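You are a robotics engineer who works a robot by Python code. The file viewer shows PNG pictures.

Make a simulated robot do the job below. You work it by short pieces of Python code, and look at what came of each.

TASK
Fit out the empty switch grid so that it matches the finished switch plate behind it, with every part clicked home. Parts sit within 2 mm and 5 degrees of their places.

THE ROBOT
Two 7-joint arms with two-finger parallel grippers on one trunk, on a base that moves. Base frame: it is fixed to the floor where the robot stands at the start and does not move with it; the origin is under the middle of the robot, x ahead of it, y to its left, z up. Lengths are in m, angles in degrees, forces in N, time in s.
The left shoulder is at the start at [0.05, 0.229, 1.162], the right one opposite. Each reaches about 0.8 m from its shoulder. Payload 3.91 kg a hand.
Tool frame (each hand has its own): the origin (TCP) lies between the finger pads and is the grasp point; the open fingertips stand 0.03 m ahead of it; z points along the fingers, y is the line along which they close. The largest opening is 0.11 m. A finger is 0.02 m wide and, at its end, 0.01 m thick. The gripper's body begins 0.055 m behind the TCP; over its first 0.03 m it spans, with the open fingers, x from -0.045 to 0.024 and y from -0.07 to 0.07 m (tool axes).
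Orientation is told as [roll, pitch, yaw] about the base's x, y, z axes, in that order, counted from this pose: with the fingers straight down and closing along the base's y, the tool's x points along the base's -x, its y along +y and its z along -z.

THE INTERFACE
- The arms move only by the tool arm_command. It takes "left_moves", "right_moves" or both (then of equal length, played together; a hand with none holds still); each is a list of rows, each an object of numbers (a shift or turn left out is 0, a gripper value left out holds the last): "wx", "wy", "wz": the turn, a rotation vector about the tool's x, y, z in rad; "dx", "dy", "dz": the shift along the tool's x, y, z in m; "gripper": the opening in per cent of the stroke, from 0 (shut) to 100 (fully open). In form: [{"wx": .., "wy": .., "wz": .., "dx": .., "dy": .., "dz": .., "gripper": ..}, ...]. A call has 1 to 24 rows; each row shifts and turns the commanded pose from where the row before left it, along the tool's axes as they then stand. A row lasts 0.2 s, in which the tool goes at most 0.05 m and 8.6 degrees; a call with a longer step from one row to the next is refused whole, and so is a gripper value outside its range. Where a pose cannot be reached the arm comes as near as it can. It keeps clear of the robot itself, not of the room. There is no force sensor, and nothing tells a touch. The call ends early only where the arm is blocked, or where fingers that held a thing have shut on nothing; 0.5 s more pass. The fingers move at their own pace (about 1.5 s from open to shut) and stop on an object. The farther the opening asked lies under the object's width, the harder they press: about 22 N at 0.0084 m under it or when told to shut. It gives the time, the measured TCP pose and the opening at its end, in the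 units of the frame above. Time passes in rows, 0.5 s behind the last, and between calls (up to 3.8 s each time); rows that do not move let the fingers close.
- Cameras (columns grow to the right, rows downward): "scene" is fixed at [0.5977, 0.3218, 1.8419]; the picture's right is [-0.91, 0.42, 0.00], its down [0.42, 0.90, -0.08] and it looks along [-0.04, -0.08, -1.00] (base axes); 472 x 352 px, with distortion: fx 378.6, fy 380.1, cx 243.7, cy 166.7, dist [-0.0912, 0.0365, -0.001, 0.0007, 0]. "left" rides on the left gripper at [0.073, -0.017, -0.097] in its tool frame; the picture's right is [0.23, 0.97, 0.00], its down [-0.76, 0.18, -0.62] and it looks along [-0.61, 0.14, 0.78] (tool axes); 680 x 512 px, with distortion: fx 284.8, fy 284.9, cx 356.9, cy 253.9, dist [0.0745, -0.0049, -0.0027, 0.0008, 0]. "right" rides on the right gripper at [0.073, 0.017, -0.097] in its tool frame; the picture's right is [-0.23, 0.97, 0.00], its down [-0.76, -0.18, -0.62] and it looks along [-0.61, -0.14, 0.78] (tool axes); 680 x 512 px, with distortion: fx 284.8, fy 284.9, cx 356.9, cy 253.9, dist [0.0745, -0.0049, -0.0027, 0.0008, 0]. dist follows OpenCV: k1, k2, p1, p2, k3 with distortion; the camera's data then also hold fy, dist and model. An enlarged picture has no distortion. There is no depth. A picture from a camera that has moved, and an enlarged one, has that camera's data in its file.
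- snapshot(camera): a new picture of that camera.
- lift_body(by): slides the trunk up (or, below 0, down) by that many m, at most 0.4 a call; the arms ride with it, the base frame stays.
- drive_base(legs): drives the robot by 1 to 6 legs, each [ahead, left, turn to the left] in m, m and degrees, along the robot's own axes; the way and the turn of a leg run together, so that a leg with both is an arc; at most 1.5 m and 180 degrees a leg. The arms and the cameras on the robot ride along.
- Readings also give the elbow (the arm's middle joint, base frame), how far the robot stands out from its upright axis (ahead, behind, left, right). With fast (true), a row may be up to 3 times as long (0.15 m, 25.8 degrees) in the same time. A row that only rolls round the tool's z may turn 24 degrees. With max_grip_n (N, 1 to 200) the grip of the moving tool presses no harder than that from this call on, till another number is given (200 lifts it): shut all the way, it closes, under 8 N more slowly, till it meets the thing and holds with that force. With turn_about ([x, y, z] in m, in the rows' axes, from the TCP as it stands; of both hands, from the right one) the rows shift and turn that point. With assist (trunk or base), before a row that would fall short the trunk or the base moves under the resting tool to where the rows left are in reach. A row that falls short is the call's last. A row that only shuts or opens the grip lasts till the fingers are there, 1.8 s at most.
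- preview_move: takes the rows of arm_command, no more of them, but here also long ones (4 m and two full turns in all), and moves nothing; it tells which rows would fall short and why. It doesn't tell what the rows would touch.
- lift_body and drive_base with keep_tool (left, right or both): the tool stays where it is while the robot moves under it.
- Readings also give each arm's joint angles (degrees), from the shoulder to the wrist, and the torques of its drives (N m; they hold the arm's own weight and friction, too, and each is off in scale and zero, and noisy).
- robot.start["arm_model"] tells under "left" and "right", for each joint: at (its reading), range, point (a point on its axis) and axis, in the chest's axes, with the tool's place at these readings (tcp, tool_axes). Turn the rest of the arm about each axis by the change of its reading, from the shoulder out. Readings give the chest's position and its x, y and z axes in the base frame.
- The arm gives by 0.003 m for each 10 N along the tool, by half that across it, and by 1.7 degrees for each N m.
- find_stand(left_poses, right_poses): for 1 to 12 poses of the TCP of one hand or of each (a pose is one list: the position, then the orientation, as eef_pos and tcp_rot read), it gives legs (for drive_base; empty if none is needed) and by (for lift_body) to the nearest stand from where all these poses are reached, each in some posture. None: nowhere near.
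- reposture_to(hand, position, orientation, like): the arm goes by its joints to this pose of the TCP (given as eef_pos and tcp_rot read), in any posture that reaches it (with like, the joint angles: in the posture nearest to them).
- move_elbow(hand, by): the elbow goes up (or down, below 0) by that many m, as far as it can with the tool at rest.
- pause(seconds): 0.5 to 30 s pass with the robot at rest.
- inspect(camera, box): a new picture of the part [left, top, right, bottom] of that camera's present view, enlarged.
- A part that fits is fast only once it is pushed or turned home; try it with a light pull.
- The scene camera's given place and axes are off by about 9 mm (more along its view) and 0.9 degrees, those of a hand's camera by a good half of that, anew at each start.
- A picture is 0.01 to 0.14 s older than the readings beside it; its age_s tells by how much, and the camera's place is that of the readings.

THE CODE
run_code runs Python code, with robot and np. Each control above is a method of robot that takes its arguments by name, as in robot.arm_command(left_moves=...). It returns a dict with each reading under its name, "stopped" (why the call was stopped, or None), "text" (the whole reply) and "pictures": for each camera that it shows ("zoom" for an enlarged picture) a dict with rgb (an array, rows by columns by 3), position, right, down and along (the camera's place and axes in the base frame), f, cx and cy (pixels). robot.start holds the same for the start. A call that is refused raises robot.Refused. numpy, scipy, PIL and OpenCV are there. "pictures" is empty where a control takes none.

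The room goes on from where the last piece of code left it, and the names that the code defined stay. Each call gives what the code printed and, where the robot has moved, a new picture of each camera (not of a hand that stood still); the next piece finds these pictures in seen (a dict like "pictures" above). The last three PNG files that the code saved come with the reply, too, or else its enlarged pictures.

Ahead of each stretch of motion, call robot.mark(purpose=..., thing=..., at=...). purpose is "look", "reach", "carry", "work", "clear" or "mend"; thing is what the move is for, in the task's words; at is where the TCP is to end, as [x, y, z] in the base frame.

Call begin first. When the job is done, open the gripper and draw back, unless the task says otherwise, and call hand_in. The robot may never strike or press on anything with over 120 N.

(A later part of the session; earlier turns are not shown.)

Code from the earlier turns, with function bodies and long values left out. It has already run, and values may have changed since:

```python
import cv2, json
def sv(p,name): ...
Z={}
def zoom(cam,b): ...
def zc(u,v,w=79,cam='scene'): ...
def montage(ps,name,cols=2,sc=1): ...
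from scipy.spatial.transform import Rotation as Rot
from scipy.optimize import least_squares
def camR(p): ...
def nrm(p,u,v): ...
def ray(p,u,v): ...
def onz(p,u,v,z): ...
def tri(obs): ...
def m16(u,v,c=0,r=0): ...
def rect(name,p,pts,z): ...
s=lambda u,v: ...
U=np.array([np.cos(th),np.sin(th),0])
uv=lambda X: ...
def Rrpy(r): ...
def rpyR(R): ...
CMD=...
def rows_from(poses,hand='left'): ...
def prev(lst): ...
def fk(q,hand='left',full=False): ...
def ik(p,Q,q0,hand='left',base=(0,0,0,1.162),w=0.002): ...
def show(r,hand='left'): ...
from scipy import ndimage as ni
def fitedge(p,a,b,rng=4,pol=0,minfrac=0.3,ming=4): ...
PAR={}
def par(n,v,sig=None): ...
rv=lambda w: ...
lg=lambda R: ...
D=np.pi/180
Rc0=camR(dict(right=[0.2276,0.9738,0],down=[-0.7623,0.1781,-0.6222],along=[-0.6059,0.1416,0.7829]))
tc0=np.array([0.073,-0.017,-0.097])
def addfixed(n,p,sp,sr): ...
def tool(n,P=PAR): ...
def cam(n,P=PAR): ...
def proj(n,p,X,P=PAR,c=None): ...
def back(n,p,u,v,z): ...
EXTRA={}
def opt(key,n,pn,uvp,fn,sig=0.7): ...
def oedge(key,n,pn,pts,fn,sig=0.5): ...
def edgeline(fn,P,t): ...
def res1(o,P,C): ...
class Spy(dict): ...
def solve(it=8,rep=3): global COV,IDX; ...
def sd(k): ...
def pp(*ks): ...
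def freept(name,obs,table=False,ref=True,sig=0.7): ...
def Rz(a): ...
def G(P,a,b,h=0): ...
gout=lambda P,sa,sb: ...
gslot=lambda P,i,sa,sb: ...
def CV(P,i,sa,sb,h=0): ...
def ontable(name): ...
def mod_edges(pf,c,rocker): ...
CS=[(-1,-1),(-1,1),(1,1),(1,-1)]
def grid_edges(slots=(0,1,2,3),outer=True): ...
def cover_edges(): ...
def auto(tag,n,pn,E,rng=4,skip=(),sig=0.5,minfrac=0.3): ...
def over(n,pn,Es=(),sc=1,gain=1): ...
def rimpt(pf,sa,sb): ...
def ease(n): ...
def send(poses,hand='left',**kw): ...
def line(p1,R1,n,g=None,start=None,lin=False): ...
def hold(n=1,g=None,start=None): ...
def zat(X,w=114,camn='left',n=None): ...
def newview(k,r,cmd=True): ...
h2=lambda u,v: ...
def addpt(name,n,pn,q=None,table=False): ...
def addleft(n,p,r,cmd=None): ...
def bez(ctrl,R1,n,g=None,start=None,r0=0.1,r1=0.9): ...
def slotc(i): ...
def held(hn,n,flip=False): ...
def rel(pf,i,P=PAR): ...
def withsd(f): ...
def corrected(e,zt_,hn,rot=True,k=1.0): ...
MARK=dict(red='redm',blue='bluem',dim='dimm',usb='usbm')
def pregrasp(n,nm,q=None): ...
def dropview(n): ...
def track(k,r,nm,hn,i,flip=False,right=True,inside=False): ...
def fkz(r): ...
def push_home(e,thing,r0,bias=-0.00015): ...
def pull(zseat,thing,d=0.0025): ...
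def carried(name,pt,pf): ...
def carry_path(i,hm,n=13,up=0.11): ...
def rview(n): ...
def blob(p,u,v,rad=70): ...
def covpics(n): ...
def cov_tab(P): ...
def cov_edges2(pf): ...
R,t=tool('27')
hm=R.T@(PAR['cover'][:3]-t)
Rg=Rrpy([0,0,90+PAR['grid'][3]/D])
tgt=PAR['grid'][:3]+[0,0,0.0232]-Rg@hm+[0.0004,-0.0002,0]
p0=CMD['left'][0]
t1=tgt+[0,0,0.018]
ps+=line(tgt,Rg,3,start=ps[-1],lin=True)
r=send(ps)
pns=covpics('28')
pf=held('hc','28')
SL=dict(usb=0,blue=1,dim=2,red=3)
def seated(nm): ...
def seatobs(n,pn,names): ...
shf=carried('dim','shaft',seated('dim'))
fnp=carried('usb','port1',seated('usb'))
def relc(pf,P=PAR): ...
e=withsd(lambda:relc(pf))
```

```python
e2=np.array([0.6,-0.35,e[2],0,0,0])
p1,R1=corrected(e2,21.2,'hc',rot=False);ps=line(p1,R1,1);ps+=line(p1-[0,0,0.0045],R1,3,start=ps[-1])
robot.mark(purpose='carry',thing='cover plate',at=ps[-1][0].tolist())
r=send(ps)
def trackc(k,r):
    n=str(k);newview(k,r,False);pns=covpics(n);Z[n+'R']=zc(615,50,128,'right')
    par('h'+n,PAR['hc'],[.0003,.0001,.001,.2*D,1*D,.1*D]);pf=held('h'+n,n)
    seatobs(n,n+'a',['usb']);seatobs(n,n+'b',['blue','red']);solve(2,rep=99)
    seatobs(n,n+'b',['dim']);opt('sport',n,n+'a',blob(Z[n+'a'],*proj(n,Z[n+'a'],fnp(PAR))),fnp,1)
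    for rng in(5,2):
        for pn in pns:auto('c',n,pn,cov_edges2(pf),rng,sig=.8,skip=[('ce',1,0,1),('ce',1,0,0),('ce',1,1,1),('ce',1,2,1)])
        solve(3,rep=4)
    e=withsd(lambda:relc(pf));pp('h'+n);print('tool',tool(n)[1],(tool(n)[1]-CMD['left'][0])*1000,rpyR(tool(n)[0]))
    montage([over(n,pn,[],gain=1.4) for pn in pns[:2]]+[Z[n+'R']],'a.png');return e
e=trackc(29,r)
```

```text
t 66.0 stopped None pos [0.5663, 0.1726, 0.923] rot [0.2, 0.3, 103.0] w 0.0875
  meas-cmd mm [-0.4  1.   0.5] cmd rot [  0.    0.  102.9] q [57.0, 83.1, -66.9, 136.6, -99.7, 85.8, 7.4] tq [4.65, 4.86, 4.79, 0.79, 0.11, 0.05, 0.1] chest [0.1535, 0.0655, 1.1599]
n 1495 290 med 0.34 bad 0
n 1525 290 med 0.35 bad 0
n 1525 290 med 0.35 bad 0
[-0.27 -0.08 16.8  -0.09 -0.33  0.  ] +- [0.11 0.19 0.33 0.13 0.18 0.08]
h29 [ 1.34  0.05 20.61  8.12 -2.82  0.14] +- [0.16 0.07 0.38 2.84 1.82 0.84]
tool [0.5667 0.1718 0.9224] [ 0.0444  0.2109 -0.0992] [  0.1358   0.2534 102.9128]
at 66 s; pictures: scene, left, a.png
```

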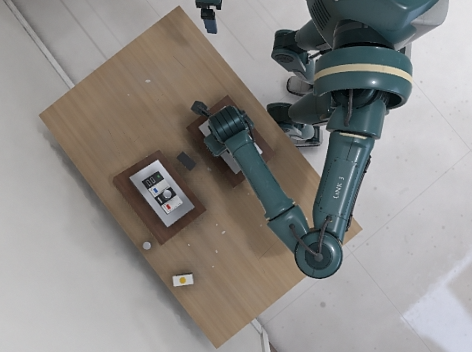

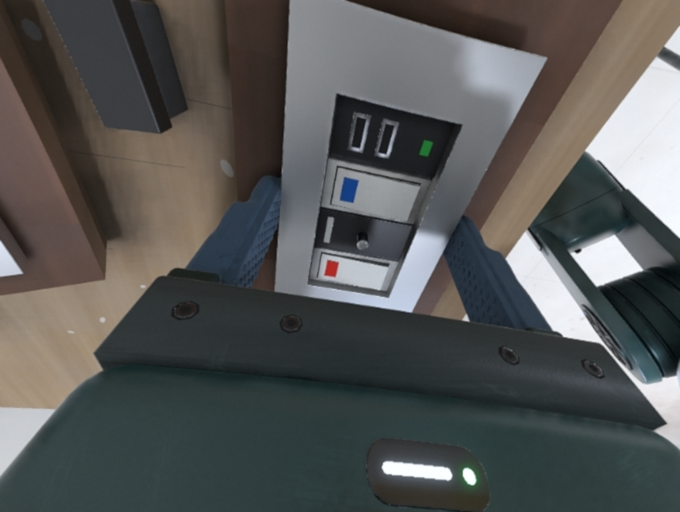

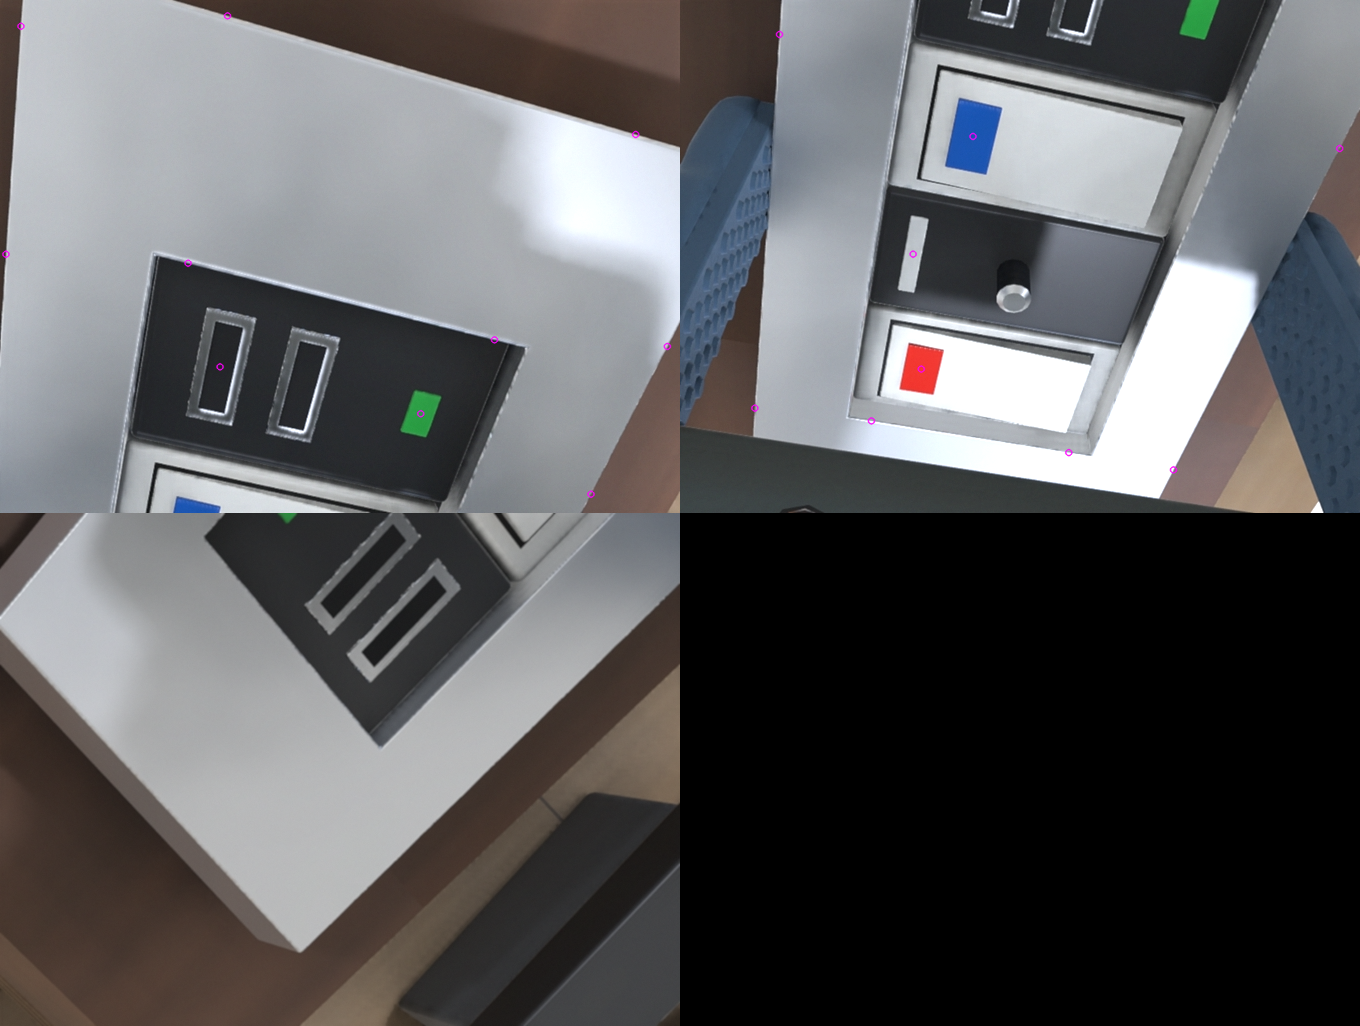

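```python
dropview('29')
p0=CMD['left'][0]+0.0002*U;zseat=p0[2]-(e[2]-7.9)/1000
robot.mark(purpose='work',thing='cover plate',at=[p0[0],p0[1],zseat])
r=send(line([p0[0],p0[1],zseat-0.0068],None,5,lin=True));e=trackc(30,r)
```

```text
t 67.2 stopped None pos [0.5682, 0.1724, 0.9116] rot [-0.1, 0.2, 102.8] w 0.0877
  meas-cmd mm [1.3 0.7 4.8] cmd rot [  0.    0.  102.9] q [55.6, 82.6, -67.8, 136.0, -101.7, 84.5, 7.3] tq [1.87, 3.32, 1.93, -0.48, 0.09, -0.54, 0.03] chest [0.1521, 0.0657, 1.1599]
blob moved 296 170 292.1909090909091 166.71363636363637 3300
n 1495 290 med 0.35 bad 0
n 1513 290 med 0.35 bad 0
n 1517 290 med 0.35 bad 0
[-0.01 -0.11  8.01 -0.12 -0.4  -0.03] +- [0.11 0.19 0.51 0.41 0.2  0.08]
h30 [ 1.17  0.05 19.41  4.56 -0.53 -0.46] +- [0.16 0.08 0.53 3.25 7.06 0.9 ]
tool [0.567  0.1716 0.9122] [ 0.1073 -0.0366  5.4195] [ -0.1381   0.15   102.8418]
at 67 s; pictures: scene, left, a.png
```

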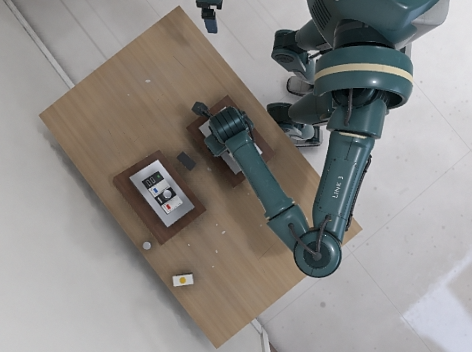

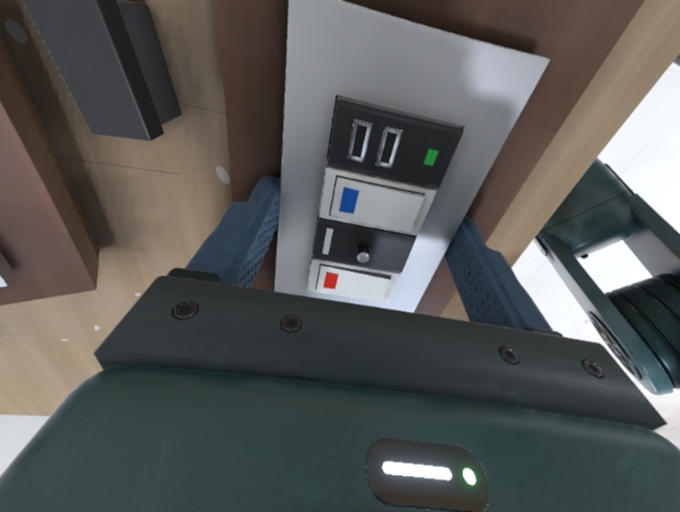

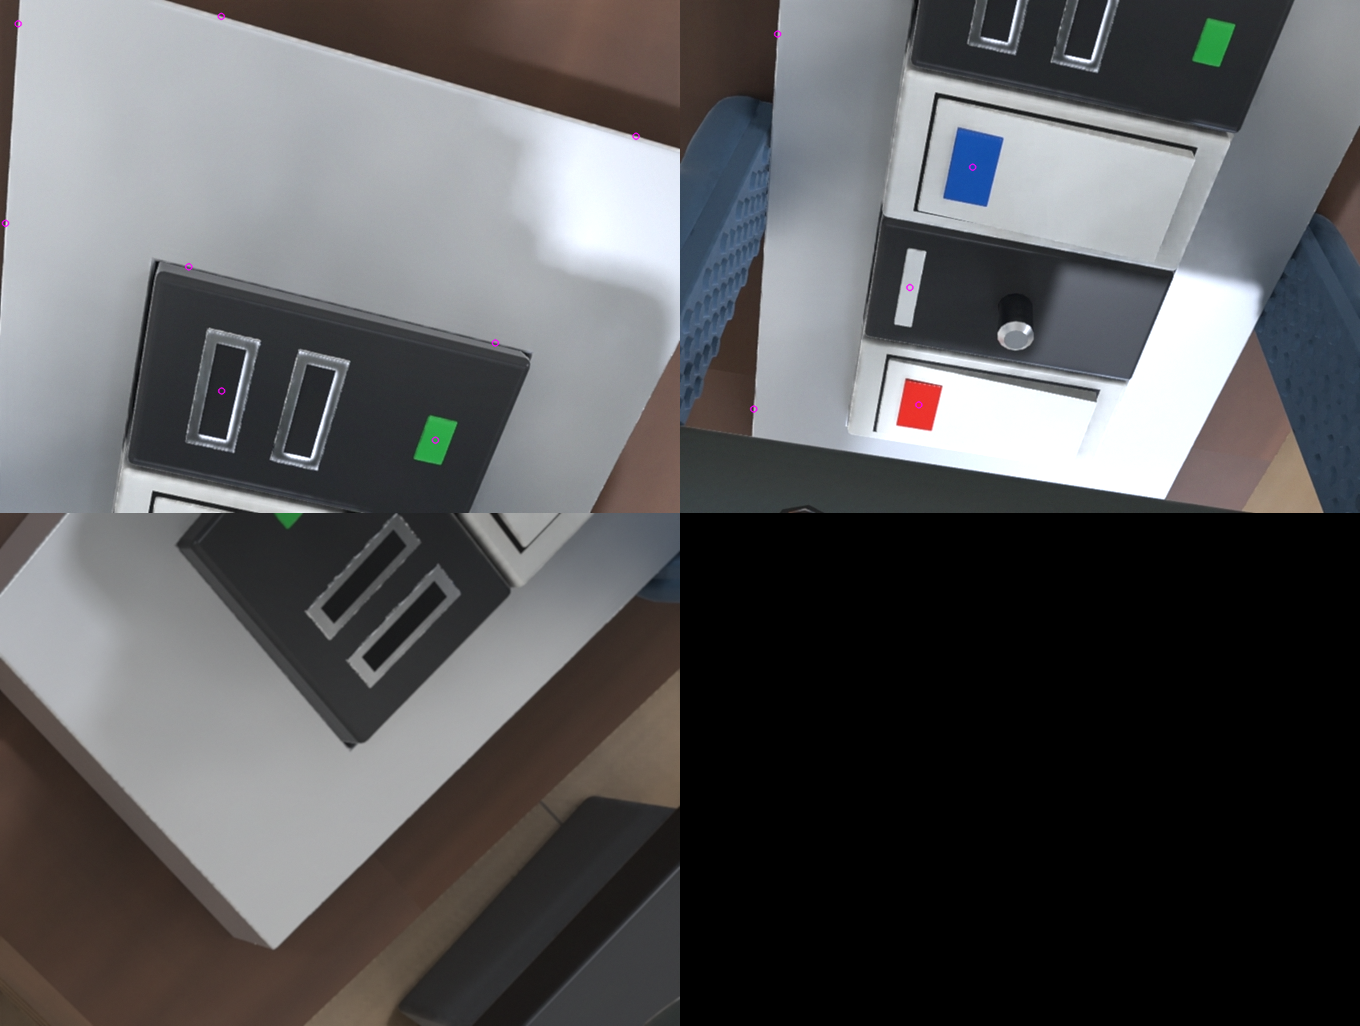

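```python
zseat=tool('30')[1][2];dropview('30')
r=pull(zseat,'cover plate',0.0027);e=trackc(31,r)
```

```text
t 67.8 stopped None pos [0.5681, 0.1724, 0.9115] rot [0.0, 0.2, 102.8] w 0.0874
  meas-cmd mm [ 1.2  0.7 -3.4] cmd rot [  0.    0.  102.9] q [55.7, 82.7, -67.7, 136.3, -101.6, 84.7, 7.6] tq [6.81, 4.58, 6.87, 0.71, 0.23, 0.27, 0.16] chest [0.153, 0.0657, 1.1592]
n 1495 290 med 0.34 bad 0
n 1511 290 med 0.34 bad 0
n 1517 290 med 0.34 bad 0
[-0.03 -0.16  8.12 -0.14 -0.51 -0.02] +- [0.11 0.19 0.51 0.41 0.2  0.08]
h31 [ 1.14  0.03 19.34  7.63 -0.21 -0.7 ] +- [0.16 0.08 0.53 3.25 7.11 0.9 ]
tool [0.5669 0.1716 0.9122] [ 0.0319 -0.0908 -2.6863] [ -0.0726   0.1513 102.8343]
at 68 s; pictures: scene, a.png
```

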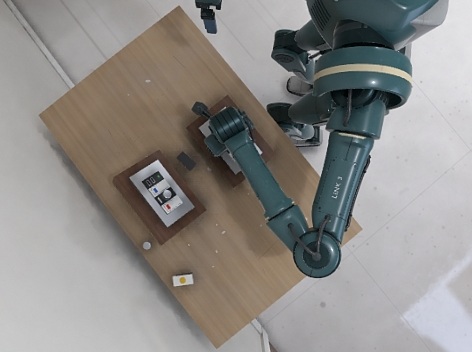

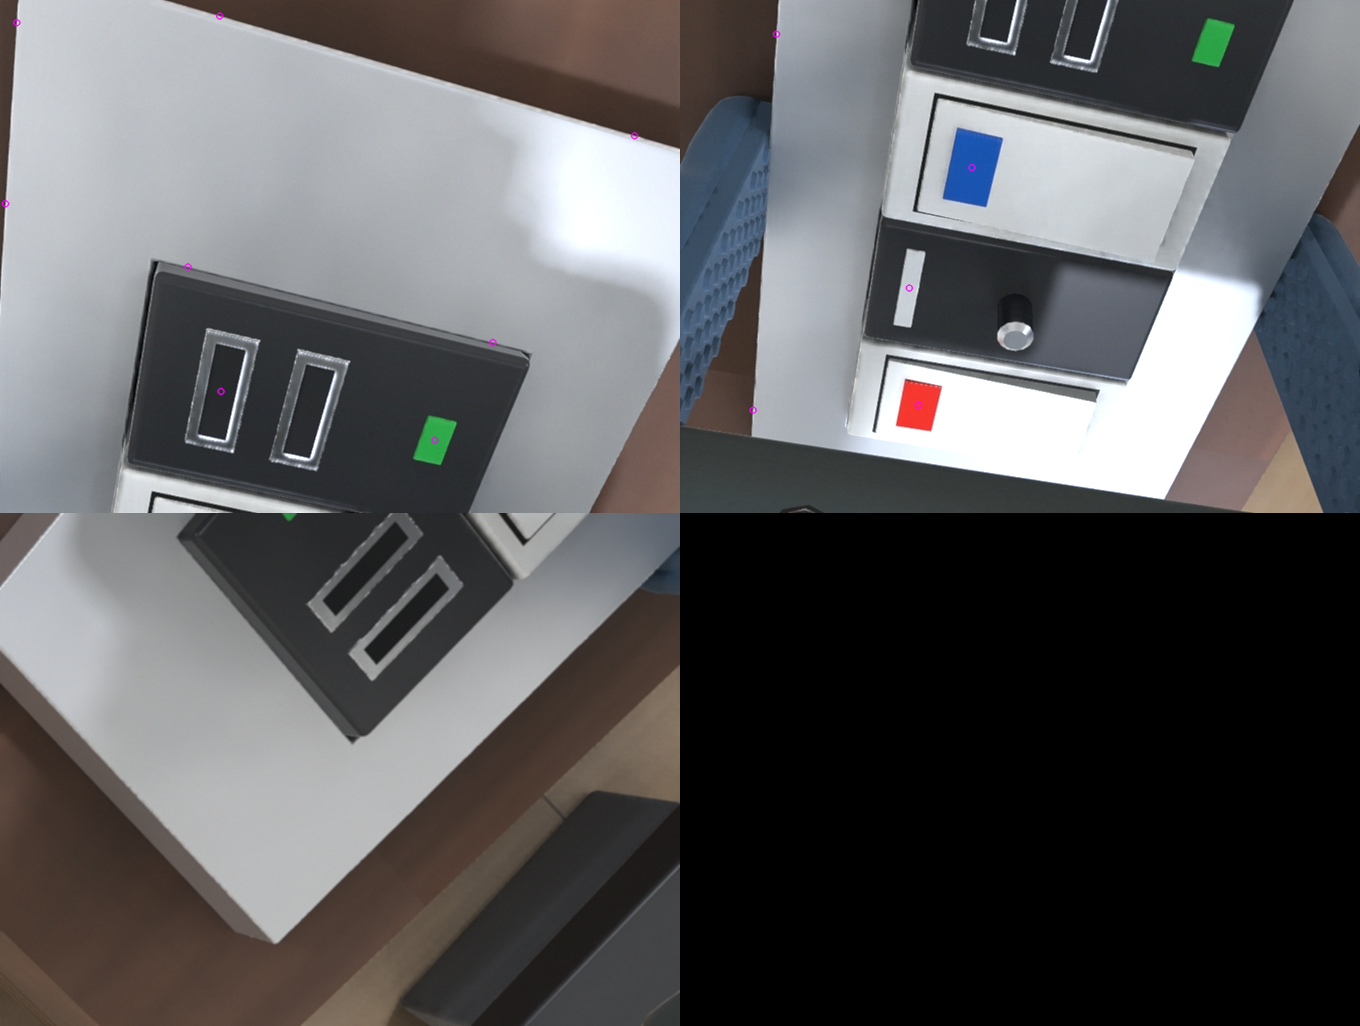

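```python
Z['kS']=zc(152,240,79);Z['mS']=zc(162,194,100);Z['mR']=zc(623,160,114,'right');Z['mL']=zc(57,270,114,'left')
montage([Z['kS'],Z['mS']],'a.png',2,1.6);montage([Z['mR'],Z['mL']],'b.png')
```

```text
at 68 s; pictures: a.png, b.png
```

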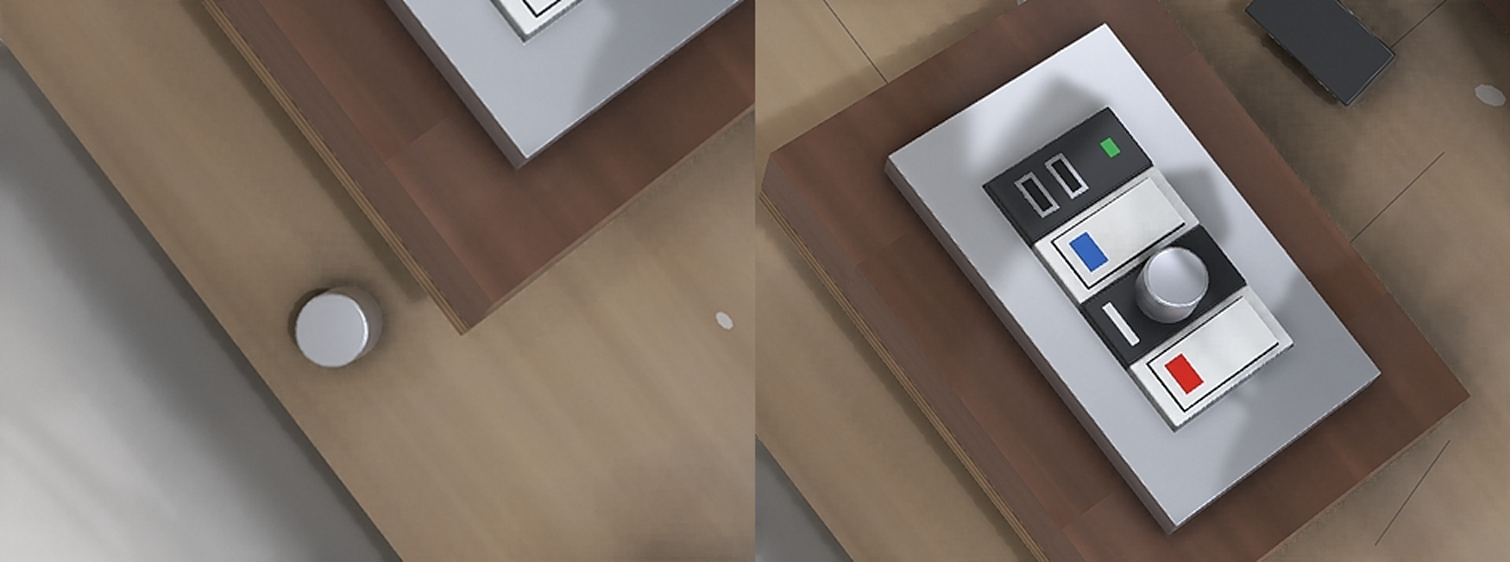

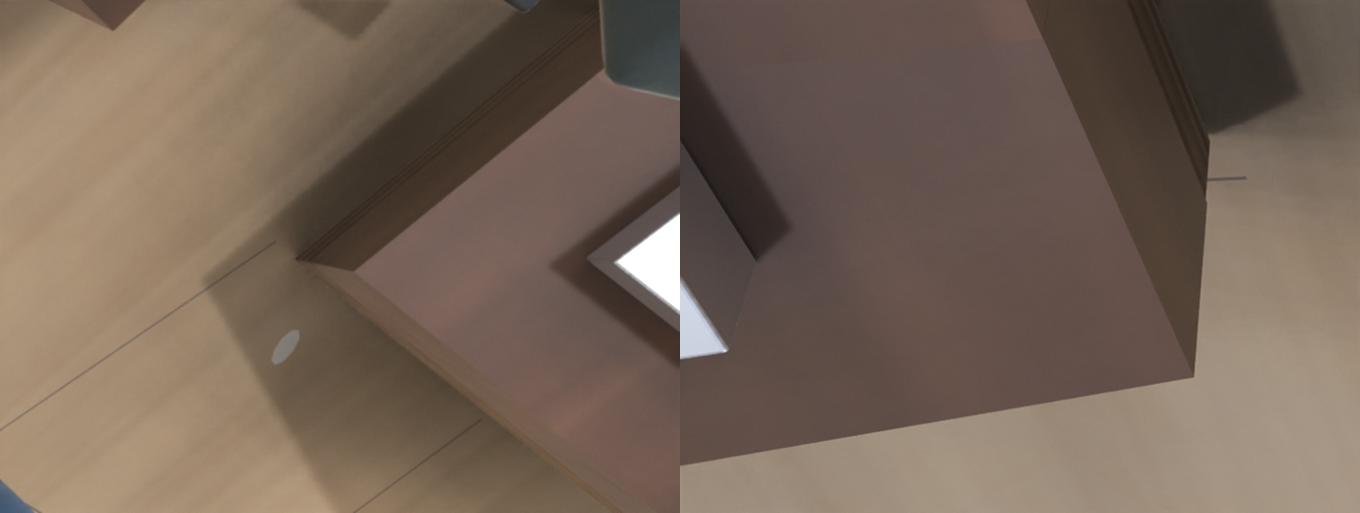

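```python
ob=[('S','mS',m16(1105,23,1),(-1,-1)),('S','mS',m16(1381,373,1),(-1,1)),('S','mS',m16(1176,526,1),(1,1)),('S','mS',m16(888,156,1),(1,-1)),('RR','mR',(614,262),(-1,-1)),('31','mL',(48,351),(-1,1))]
cd=PAR['cdim']
f=lambda x:np.concatenate([proj(n,Z[pn],x[:3]+rv(x[3:])@np.array([s_[0]*cd[0],s_[1]*cd[1],0]))-q for n,pn,q,s_ in ob])
o=least_squares(f,[0.77,0.22,0.92,0,-0.3,0.22]);print(o.x,o.fun.round(1));Rm=rv(o.x[3:]);tm=o.x[:3];print(Rot.from_matrix(Rm).as_euler('xyz',degrees=True))
def tri2(obs):
    A=np.zeros((3,3));b=np.zeros(3)
    for n,pn,q in obs:
        R,t=cam(n);d=R@nrm(Z[pn],*q);d/=np.linalg.norm(d);P=np.eye(3)-np.outer(d,d);A+=P;b+=P@t
    return np.linalg.solve(A,b)
X=tri2([('31','mL',(514,377)),('S','mS',m16(1470,395,1))]);l=Rm.T@(X-tm);print('box near-left top',X,l)
def onm(n,pn,q,h):
    R,t=cam(n);d=Rm.T@R@nrm(Z[pn],*q);o_=Rm.T@(t-tm);return o_+d*(h-o_[2])/d[2]
for h in (l[2],l[2]-0.042):print('far-left',tm+Rm@np.array([-l[0],l[1],h]),'far-right',tm+Rm@np.array([-l[0],-l[1],h]), proj('S',Z['kS'],tm+Rm@np.array([-l[0],l[1],h]))*1.6)
for nm,q,h in [('usb',(1110,148),0.0044),('blue',(1088,251),0.0055),('dim',(1120,323),0.0044),('red',(1184,373),0.0055)]:
    print(nm,1000*onm('S','mS',blob(Z['mS'],*m16(*q,1)),h),1000*Rz(PAR['grid'][3]).T@(carried(nm,MARK[nm],seated(nm))(PAR)-PAR['grid'][:3]))
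for h in(0.018,0.022,0.026):print('model knob top',1000*onm('S','mS',m16(1177,276,1),h))
for h in(0.016,0.02):print('knob',back('S',Z['kS'],*m16(332,330),PAR['zt'][0]+h))
print('knob base',back('S',Z['kS'],*m16(346,324),PAR['zt'][0]))
```

```text
[ 0.7743  0.2184  0.9221  0.054  -0.5213  0.2216] [ 0.4 -0.1  0.3 -0.6  0.5 -0.1  0.4  0.5  0.  -0.1 -0.2 -0.2]
[ -0.3331 -29.9634  13.082 ]
box near-left top [0.699  0.3033 0.8761] [-0.0699  0.0999 -0.0122]
far-left [0.817  0.3308 0.9459] far-right [0.8616 0.136  0.9469] [494.4658 302.8631]
far-left [0.8374 0.3353 0.9095] far-right [0.8821 0.1405 0.9105] [461.2841 335.6221]
usb [-15.6282 -38.2194   4.4   ] [-16.1561 -38.5449  12.33  ]
blue [ 12.8324 -13.0047   5.5   ] [ 12.7753 -12.806   13.2762]
dim [18.8515 12.4631  4.4   ] [18.6222 12.5911 11.9037]
red [12.8739 37.7814  5.5   ] [12.7832 38.0147 13.3424]
model knob top [-1.0785 12.0025 18.    ]
model knob top [ 0.4717 12.5573 22.    ]
model knob top [ 2.0219 13.1121 26.    ]
knob [0.8838 0.3188 0.8546]
knob [0.8827 0.3188 0.8586]
knob base [0.8841 0.3191 0.8386]
at 68 s; pictures: none, as the robot has not moved
```

```python
Z['hS']=zc(212,120,79);Z['hR']=zc(600,75,160,'right')
R,t=tool('31');Rcn=R@Rc0;tcn=t+R@tc0
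E={}
for z in(0,-0.023):
    for k in range(4):E[(z,k)]=lambda P,z=z,k=k:(tcn+Rcn@np.array([CS[k][0]*.021,CS[k][1]*.021,z]),tcn+Rcn@np.array([CS[(k+1)%4][0]*.021,CS[(k+1)%4][1]*.021,z]))
montage([over('S','hS',[E],2,1.6),over('RR','hR',[E],1,1.5)],'a.png')
```

```text
at 68 s; pictures: a.png
```

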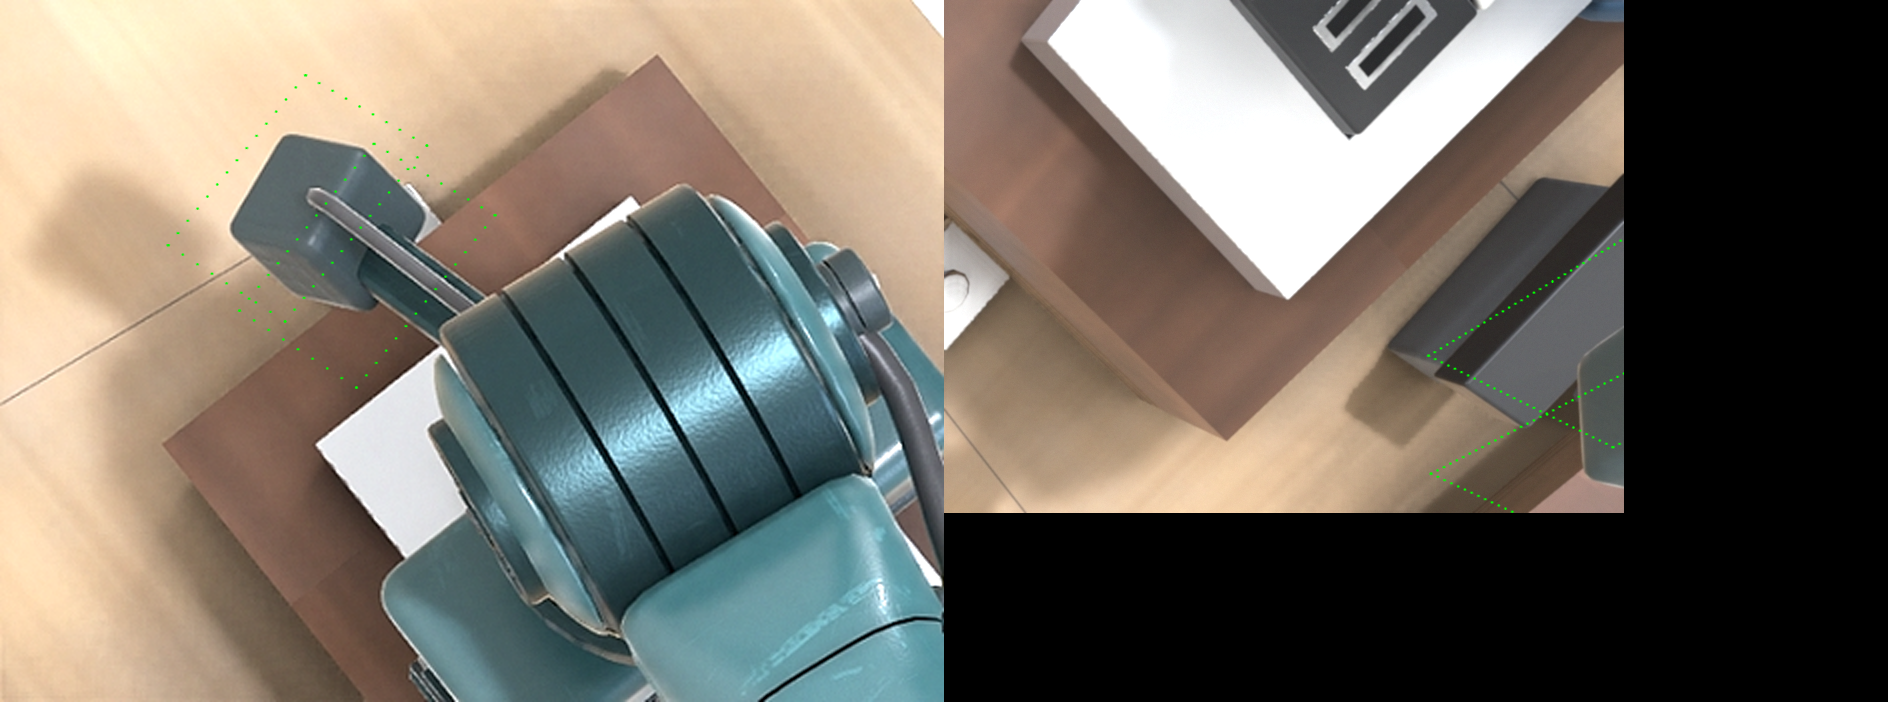

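```python
def boxpts(lo,hi,n=6):return np.array(np.meshgrid(*[np.linspace(a,b,n) for a,b in zip(lo,hi)])).reshape(3,-1).T
HP=np.r_[boxpts([-.011,-.07,-.055],[.011,.07,.036]),boxpts([-.045,-.07,-.085],[.024,.07,-.055]),boxpts([-.075,-.09,-.14],[.04,.09,-.085]),boxpts([.04,-.04,-.125],[.1,0,-.088],9)]
def clearance(ps):
    out=[]
    for a,b in zip([CMD['left']]+ps[:-1],ps):
        m=9
        for s_ in(.33,.66,1):
            X=(HP@b[1].T+a[0]+(b[0]-a[0])*s_-tm)@Rm
            for lo,hi in [([-.07,-.1,-.055],[.07,.1,-.012]),([-.044,-.076,-.012],[.044,.076,0]),([-.026,-.052,0],[.026,.052,.007]),([-.011,0,0],[.011,.024,.024])]:
                m=min(m,np.linalg.norm(np.maximum(0,np.maximum(lo-X,X-hi)),axis=1).min())
        out.append(round(m*1000))
    return out
p0=CMD['left'][0];kn=np.array([0.8840,0.3190]);Rk=Rrpy([0,0,13]);t1=np.r_[kn,0.925]
ps=bez([p0+[0,0,0.12],t1+[0,0,0.15],t1+[0,0,0.06],t1],Rk,17,r0=0.1,r1=0.9)
ps=[(a,b,None if i<3 else 34) for i,(a,b,_) in enumerate(ps)]
cl=clearance(ps+line(np.r_[kn,0.874],Rk,3,start=ps[-1]));print(cl);print(np.array([x[0] for x in ps]).T.round(3))
pv=robot.preview_move(left_moves=rows_from(ps+line(np.r_[kn,0.874],Rk,3,start=ps[-1])))['text'];print(pv)
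assert min(cl[:17])>25 and 'every row' in pv
robot.mark(purpose='clear',thing='cover plate',at=p0.tolist())
r=send(hold(1,93))
robot.mark(purpose='reach',thing='dimmer knob',at=[kn[0],kn[1],0.874])
r=send(ps);newview(32,r)
Z['32k']=zat(np.r_[kn,0.848],114,n='32');Z['32w']=zc(400,100,260,'left');Z['32S']=zc(231,141,100);Z['32R']=zc(615,50,128,'right')
montage([Z['32k']],'a.png',1,2);montage([Z['32w'],Z['32R']],'b.png');montage([Z['32S']],'c.png',1,2)
```

```text
[88, 87, 84, 81, 68, 47, 37, 34, 37, 40, 34, 22, 21, 30, 29, 30, 30, 30, 29, 16]
[[0.567 0.569 0.578 0.594 0.617 0.646 0.678 0.713 0.749 0.785 0.818 0.848 0.87  0.88  0.884 0.884 0.884]
 [0.172 0.173 0.177 0.184 0.195 0.208 0.223 0.24  0.256 0.273 0.289 0.302 0.312 0.317 0.319 0.319 0.319]
 [0.919 0.932 0.95  0.969 0.986 1.001 1.012 1.02  1.024 1.023 1.017 1.004 0.985 0.962 0.942 0.93  0.925]]
every row is in reach
Traceback (most recent call last):
  File "code52", line 19, in <module>
    assert min(cl[:17])>25 and 'every row' in pv
           ^^^^^^^^^^^^^^^^^^^^^^^^^^^^^^^^^^^^^
AssertionError
at 68 s; pictures: scene
```

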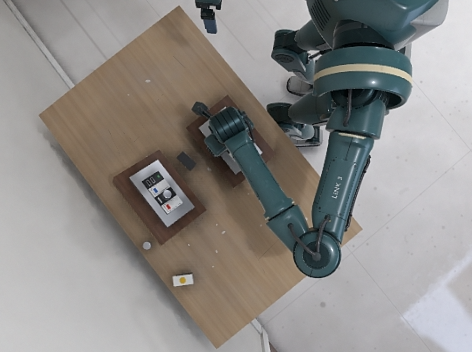

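```python
ps=bez([p0+[0,0,0.11],t1+[0,0,0.16],t1+[0,0,0.085],t1],Rk,17,r0=0.1,r1=0.9)
ps=[(a,b,None if i<3 else 34) for i,(a,b,_) in enumerate(ps)]
cl=clearance(ps);print(cl)
pv=robot.preview_move(left_moves=rows_from(ps+line(np.r_[kn,0.874],Rk,3,start=ps[-1])))['text'];print(pv)
assert min(cl)>25 and 'every row' in pv
robot.mark(purpose='clear',thing='cover plate',at=p0.tolist())
r=send(hold(1,93))
robot.mark(purpose='reach',thing='dimmer knob',at=[kn[0],kn[1],0.874])
r=send(ps);newview(32,r)
Z['32k']=zat(np.r_[kn,0.848],114,n='32');Z['32w']=zc(400,100,260,'left');Z['32S']=zc(231,141,100);Z['32R']=zc(615,50,128,'right')
montage([Z['32k']],'a.png',1,2);montage([Z['32w'],Z['32R']],'b.png');montage([Z['32S']],'c.png',1,2)
```

```text
[88, 87, 83, 79, 65, 44, 36, 36, 41, 46, 43, 31, 30, 32, 30, 30, 30]
every row is in reach
t 68.9 stopped None pos [0.5662, 0.1733, 0.9145] rot [0.0, 0.2, 102.8] w 0.1024
  meas-cmd mm [-0.7  1.6 -0.4] cmd rot [  0.    0.  102.9] q [55.8, 82.8, -67.5, 136.4, -101.3, 84.9, 7.5] tq [5.89, 4.08, 5.61, -0.01, -0.03, -0.06, 0.08] chest [0.1527, 0.0658, 1.1596]
t 72.8 stopped None pos [0.8842, 0.3194, 0.9248] rot [-0.4, -0.1, 13.3] w 0.0373
  meas-cmd mm [ 0.2  0.4 -0.2] cmd rot [ 0.  0. 13.] q [71.4, 61.5, -64.6, 46.9, -102.3, 90.2, -151.9] tq [11.21, 4.78, 4.99, 0.69, -0.02, -0.08, 0.1] chest [0.1527, 0.0658, 1.1595]
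at 73 s; pictures: scene, left, a.png, b.png, c.png
```

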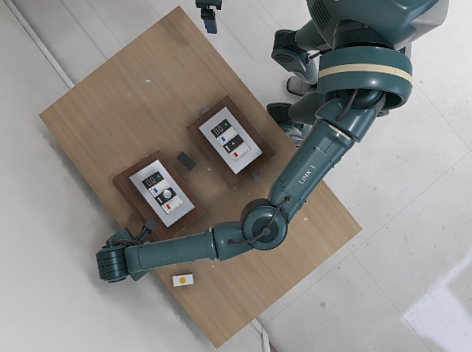

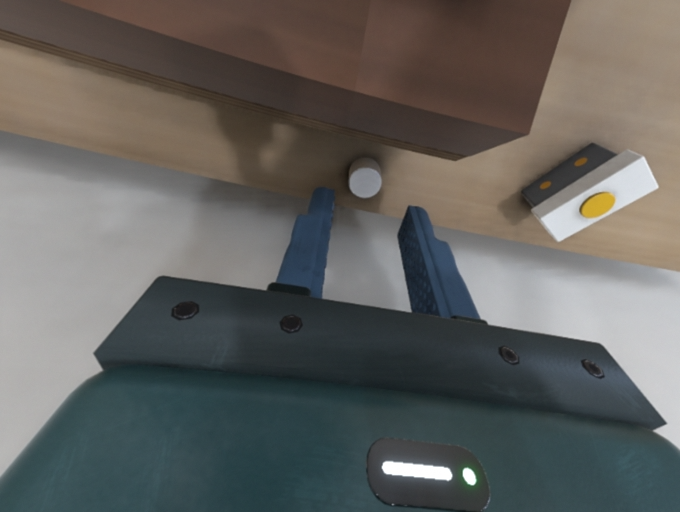

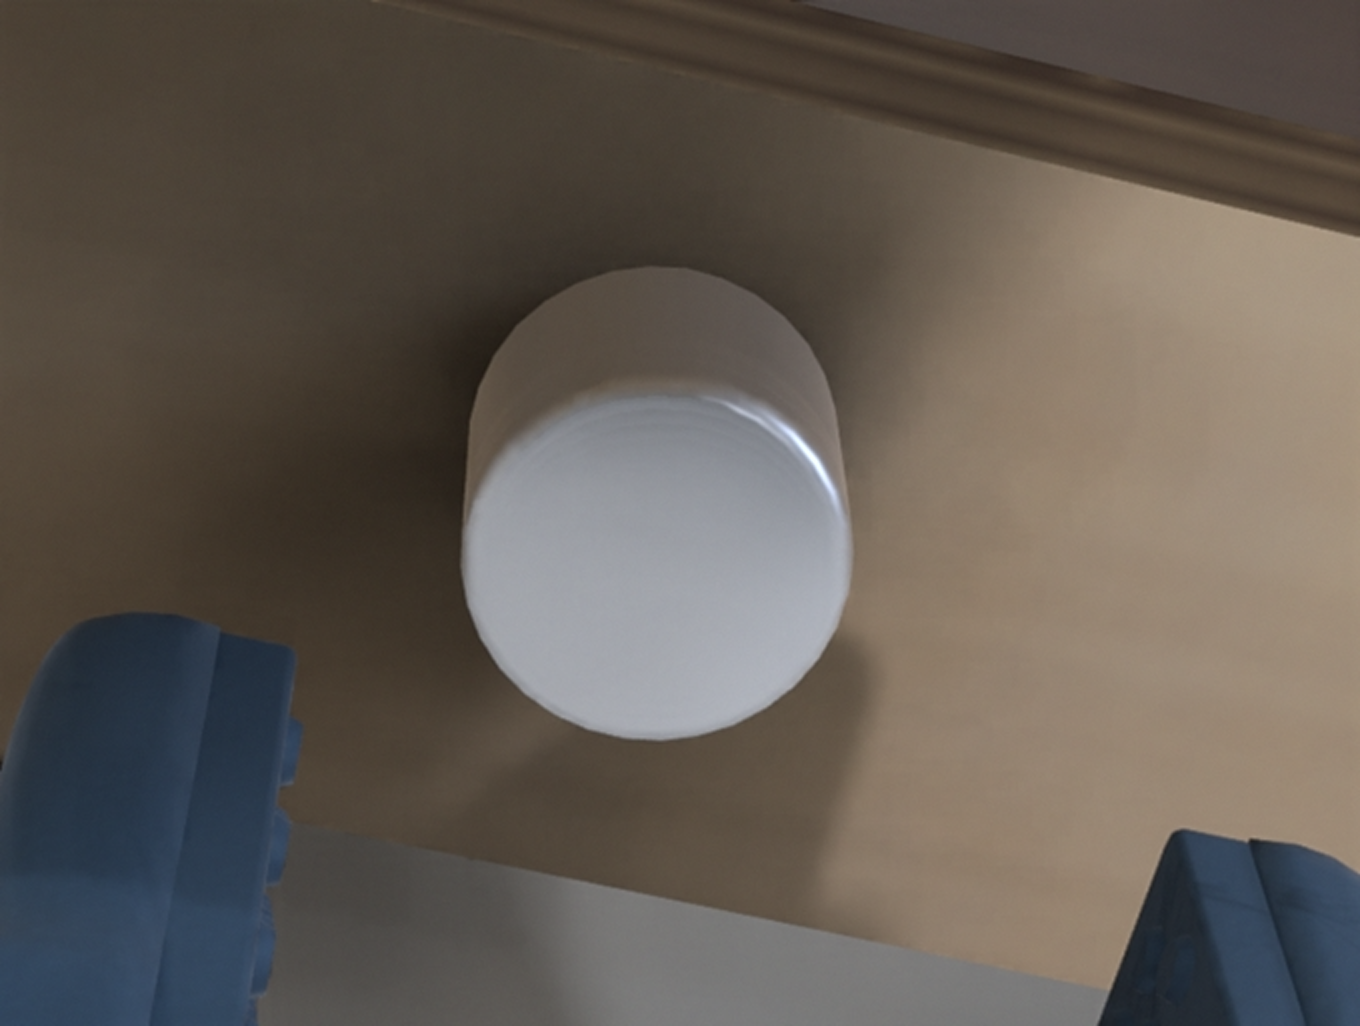

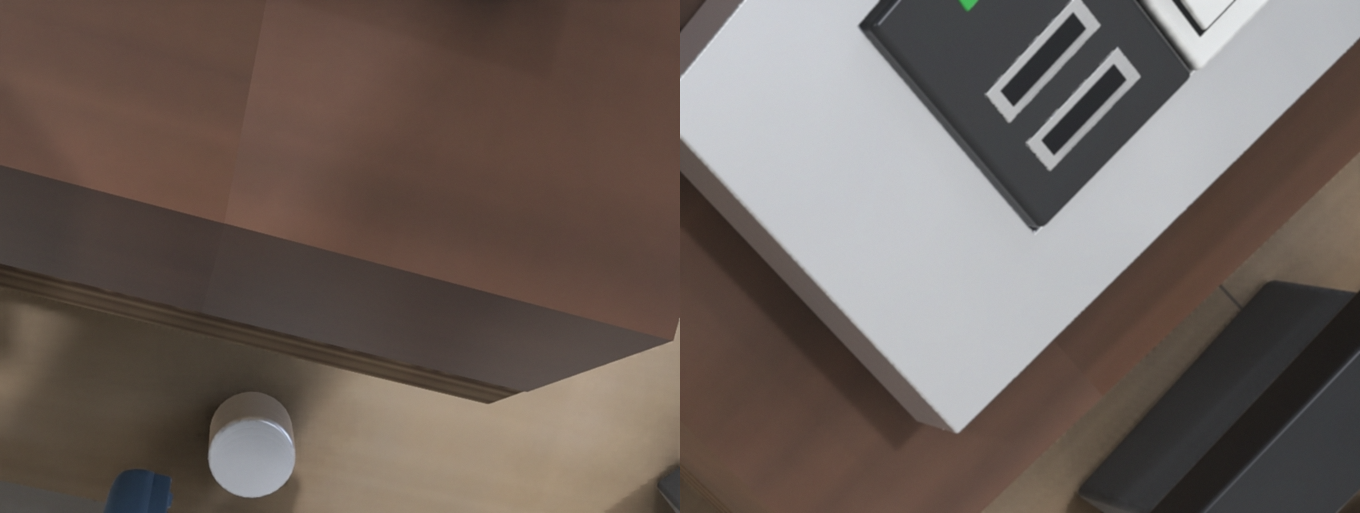

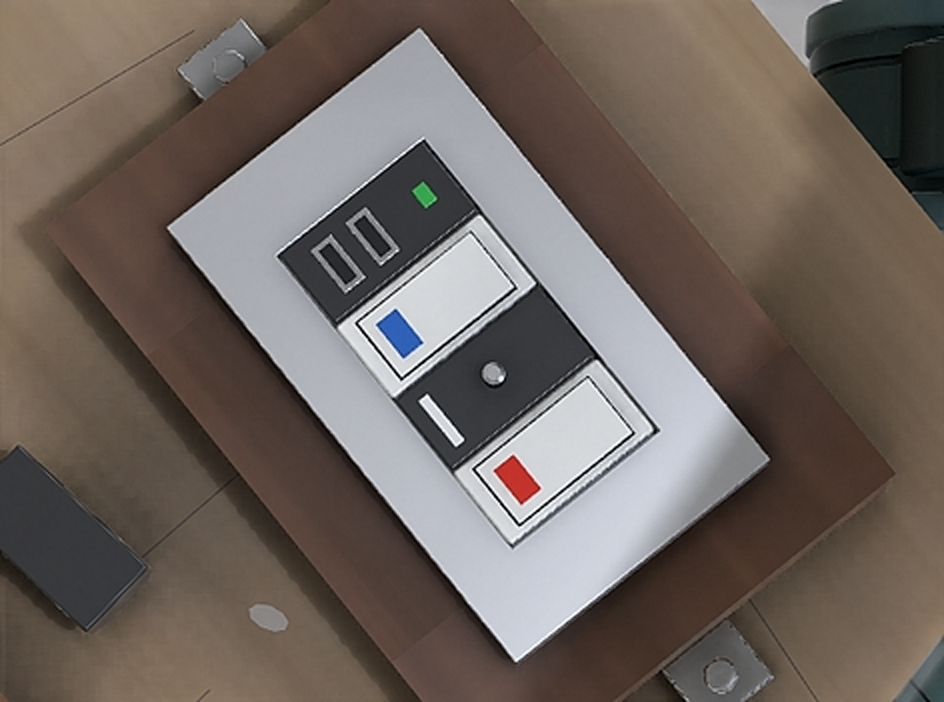

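```python
from scipy.spatial import ConvexHull
dropview('31')
par('knob',[0.884,0.319]);par('kdim',[0.0105,0.018,0.001],[.002,.004,.0003])
AN=np.linspace(0,2*np.pi,96,endpoint=False);CI=np.c_[np.cos(AN),np.sin(AN),0*AN];NN=np.c_[np.cos(np.arange(360)*D),np.sin(np.arange(360)*D)]
def kcloud(P):
    r_,h,f=P['kdim'];return np.concatenate([CI*r_]+[CI*(r_-f+f*np.cos(a))+[0,0,h-f+f*np.sin(a)] for a in np.array([0,15,30,45,60,90])*D])
def ksil(n,pn,pf,P):R,t=pf(P);return proj(n,Z[pn],kcloud(P)@R.T+t,P)
def kobs(n,pn,pf,rng=5,mask=None,sig=0.6):
    q=ksil(n,pn,pf,PAR);hv=q[ConvexHull(q).vertices];hv=np.r_[hv,hv[:1]];al=np.r_[0,np.cumsum(np.linalg.norm(np.diff(hv,axis=0),axis=1))]
    s_=np.linspace(0,al[-1],90,endpoint=False);C=np.c_[np.interp(s_,al,hv[:,0]),np.interp(s_,al,hv[:,1])]
    T=np.roll(C,-1,0)-np.roll(C,1,0);T/=np.linalg.norm(T,axis=1)[:,None];Nn=np.c_[T[:,1],-T[:,0]]
    im=ni.gaussian_filter(np.asarray(Z[pn]['rgb'],float),(.6,.6,0));oo=np.arange(-rng-2,rng+2.01,.25);Pp=C[:,None]+oo[None,:,None]*Nn[:,None]
    pr=np.stack([ni.map_coordinates(im[...,c],[Pp[...,1],Pp[...,0]],order=1) for c in range(3)],-1)
    g=np.linalg.norm(ni.gaussian_filter1d(pr,2,axis=1,order=1)*4,axis=2)[:,8:-8];k=g.argmax(1);ok=(k>0)&(k<g.shape[1]-1)&(g.max(1)>3)
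    pts=(C+oo[8:-8][k][:,None]*Nn)
    if mask is not None:ok&=mask(pts)
    pts=pts[ok];KP[pn]=pts
    def f(P):
        d=(pts@NN.T-(ksil(n,pn,pf,P)@NN.T).max(0)).max(1)/sig;return 0.4*np.sign(d)*np.sqrt(4*np.log1p(d*d/4)) if ROB[0] else 0.4*d
    EXTRA[('k',n,pn)]=f
KP={};ROB=[False];ktab=lambda P:(np.eye(3),np.r_[P['knob'],P['zt']])
def kover(n,pn,pf,sc=2,gain=1.2):
    im=over(n,pn,[],sc,gain);q=ksil(n,pn,pf,PAR);I=lambda q:tuple(int(x) for x in np.round(((np.array(q)+.5)*sc-.5)*16))
    for x in q[ConvexHull(q).vertices]:cv2.circle(im,I(x),14,(0,255,0),-1,cv2.LINE_AA,4)
    for x in KP.get(pn,[]):cv2.circle(im,I(x),14,(255,0,0),-1,cv2.LINE_AA,4)
    return im
man=np.array([h2(*q) for q in [(655,266),(520,322),(800,335),(466,480),(846,490),(461,560),(852,560),(530,699),(660,741),(790,691)]])
EXTRA['man']=lambda P:(man@NN.T-(ksil('32','32k',ktab,P)@NN.T).max(0)).max(1)
solve(4,rep=5);EXTRA.pop('man');ROB[0]=True
for rng in(3,2):kobs('32','32k',ktab,rng);kobs('S','kS',ktab,rng+1,mask=lambda p:p[:,0]<212,sig=1.2);solve(4,rep=5)
pp('knob','kdim');print(tool('32')[1],(tool('32')[1]-CMD['left'][0])*1000,rpyR(tool('32')[0]))
for q,s_ in [((672,340),(494,303)),((490,404),(463,334))]:X=tri2([('32','32w',q),('S','kS',m16(*s_))]);print('model corner',X,Rz(PAR['grid'][3]).T@(X-np.r_[PAR['knob'],0]))
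montage([kover('32','32k',ktab)[200:800,350:950],kover('S','kS',ktab,4)[520:1120,530:1130]],'a.png')
```

```text
n 1496 289 med 0.32 bad 0
n 1620 289 med 0.29 bad 0
n 1620 289 med 0.29 bad 0
knob [884.29 318.44] +- [0.38 0.35]
kdim [10.55 15.95  1.02] +- [0.05 0.32 0.3 ]
[0.8834 0.319  0.9241] [-0.5962  0.0367 -0.9422] [-0.2366 -0.0897 13.1867]
model corner [0.8175 0.3306 0.9463] [-0.0624  0.0267  0.9463]
model corner [0.8373 0.3349 0.9108] [-0.0421  0.0265  0.9108]
at 73 s; pictures: a.png
```

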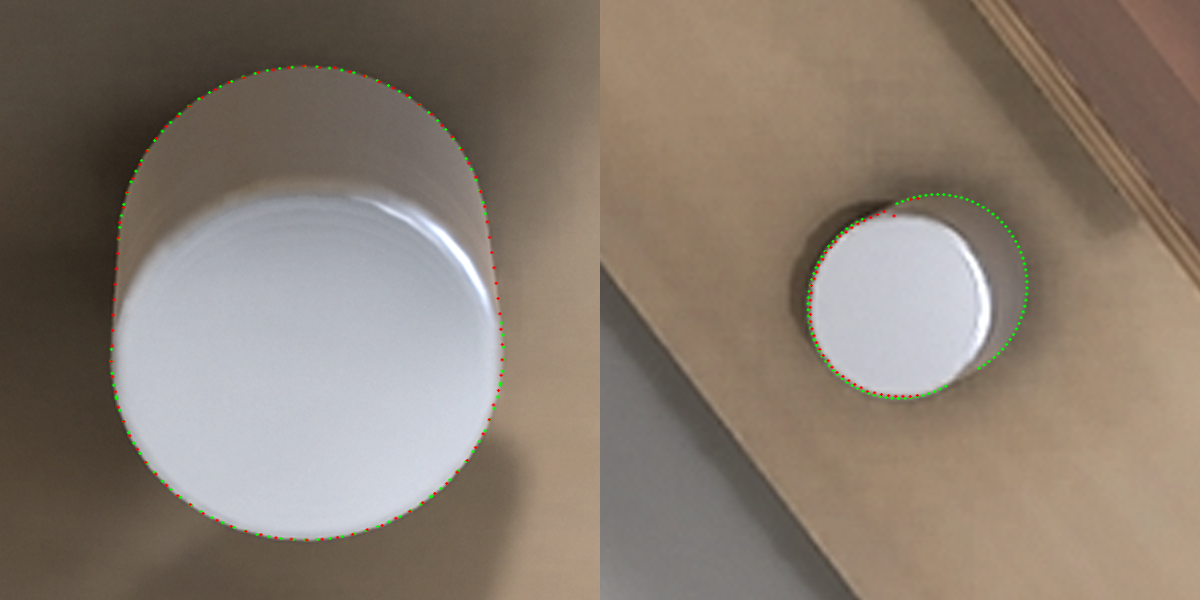

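```python
tgt=np.r_[PAR['knob']+[0.0003,0],0.8738]
robot.mark(purpose='reach',thing='dimmer knob',at=tgt.tolist())
ps=line(tgt,Rk,5);print(clearance(ps))
r=send(ps);newview(33,r)
Z['33k']=zat(np.r_[PAR['knob'],0.848],114,n='33')
montage([kover('33','33k',ktab)],'a.png',1)
```

```text
[30, 30, 31, 21, 15]
t 74.3 stopped None pos [0.8832, 0.319, 0.8726] rot [-0.4, -0.1, 13.3] w 0.0373
  meas-cmd mm [-1.4  0.6 -1.2] cmd rot [ 0.  0. 13.] q [66.3, 59.1, -65.0, 43.0, -101.1, 84.0, -153.5] tq [10.91, 4.79, 4.71, -0.18, 0.01, -0.25, 0.02] chest [0.1526, 0.0658, 1.1595]
at 74 s; pictures: scene, left, a.png
```

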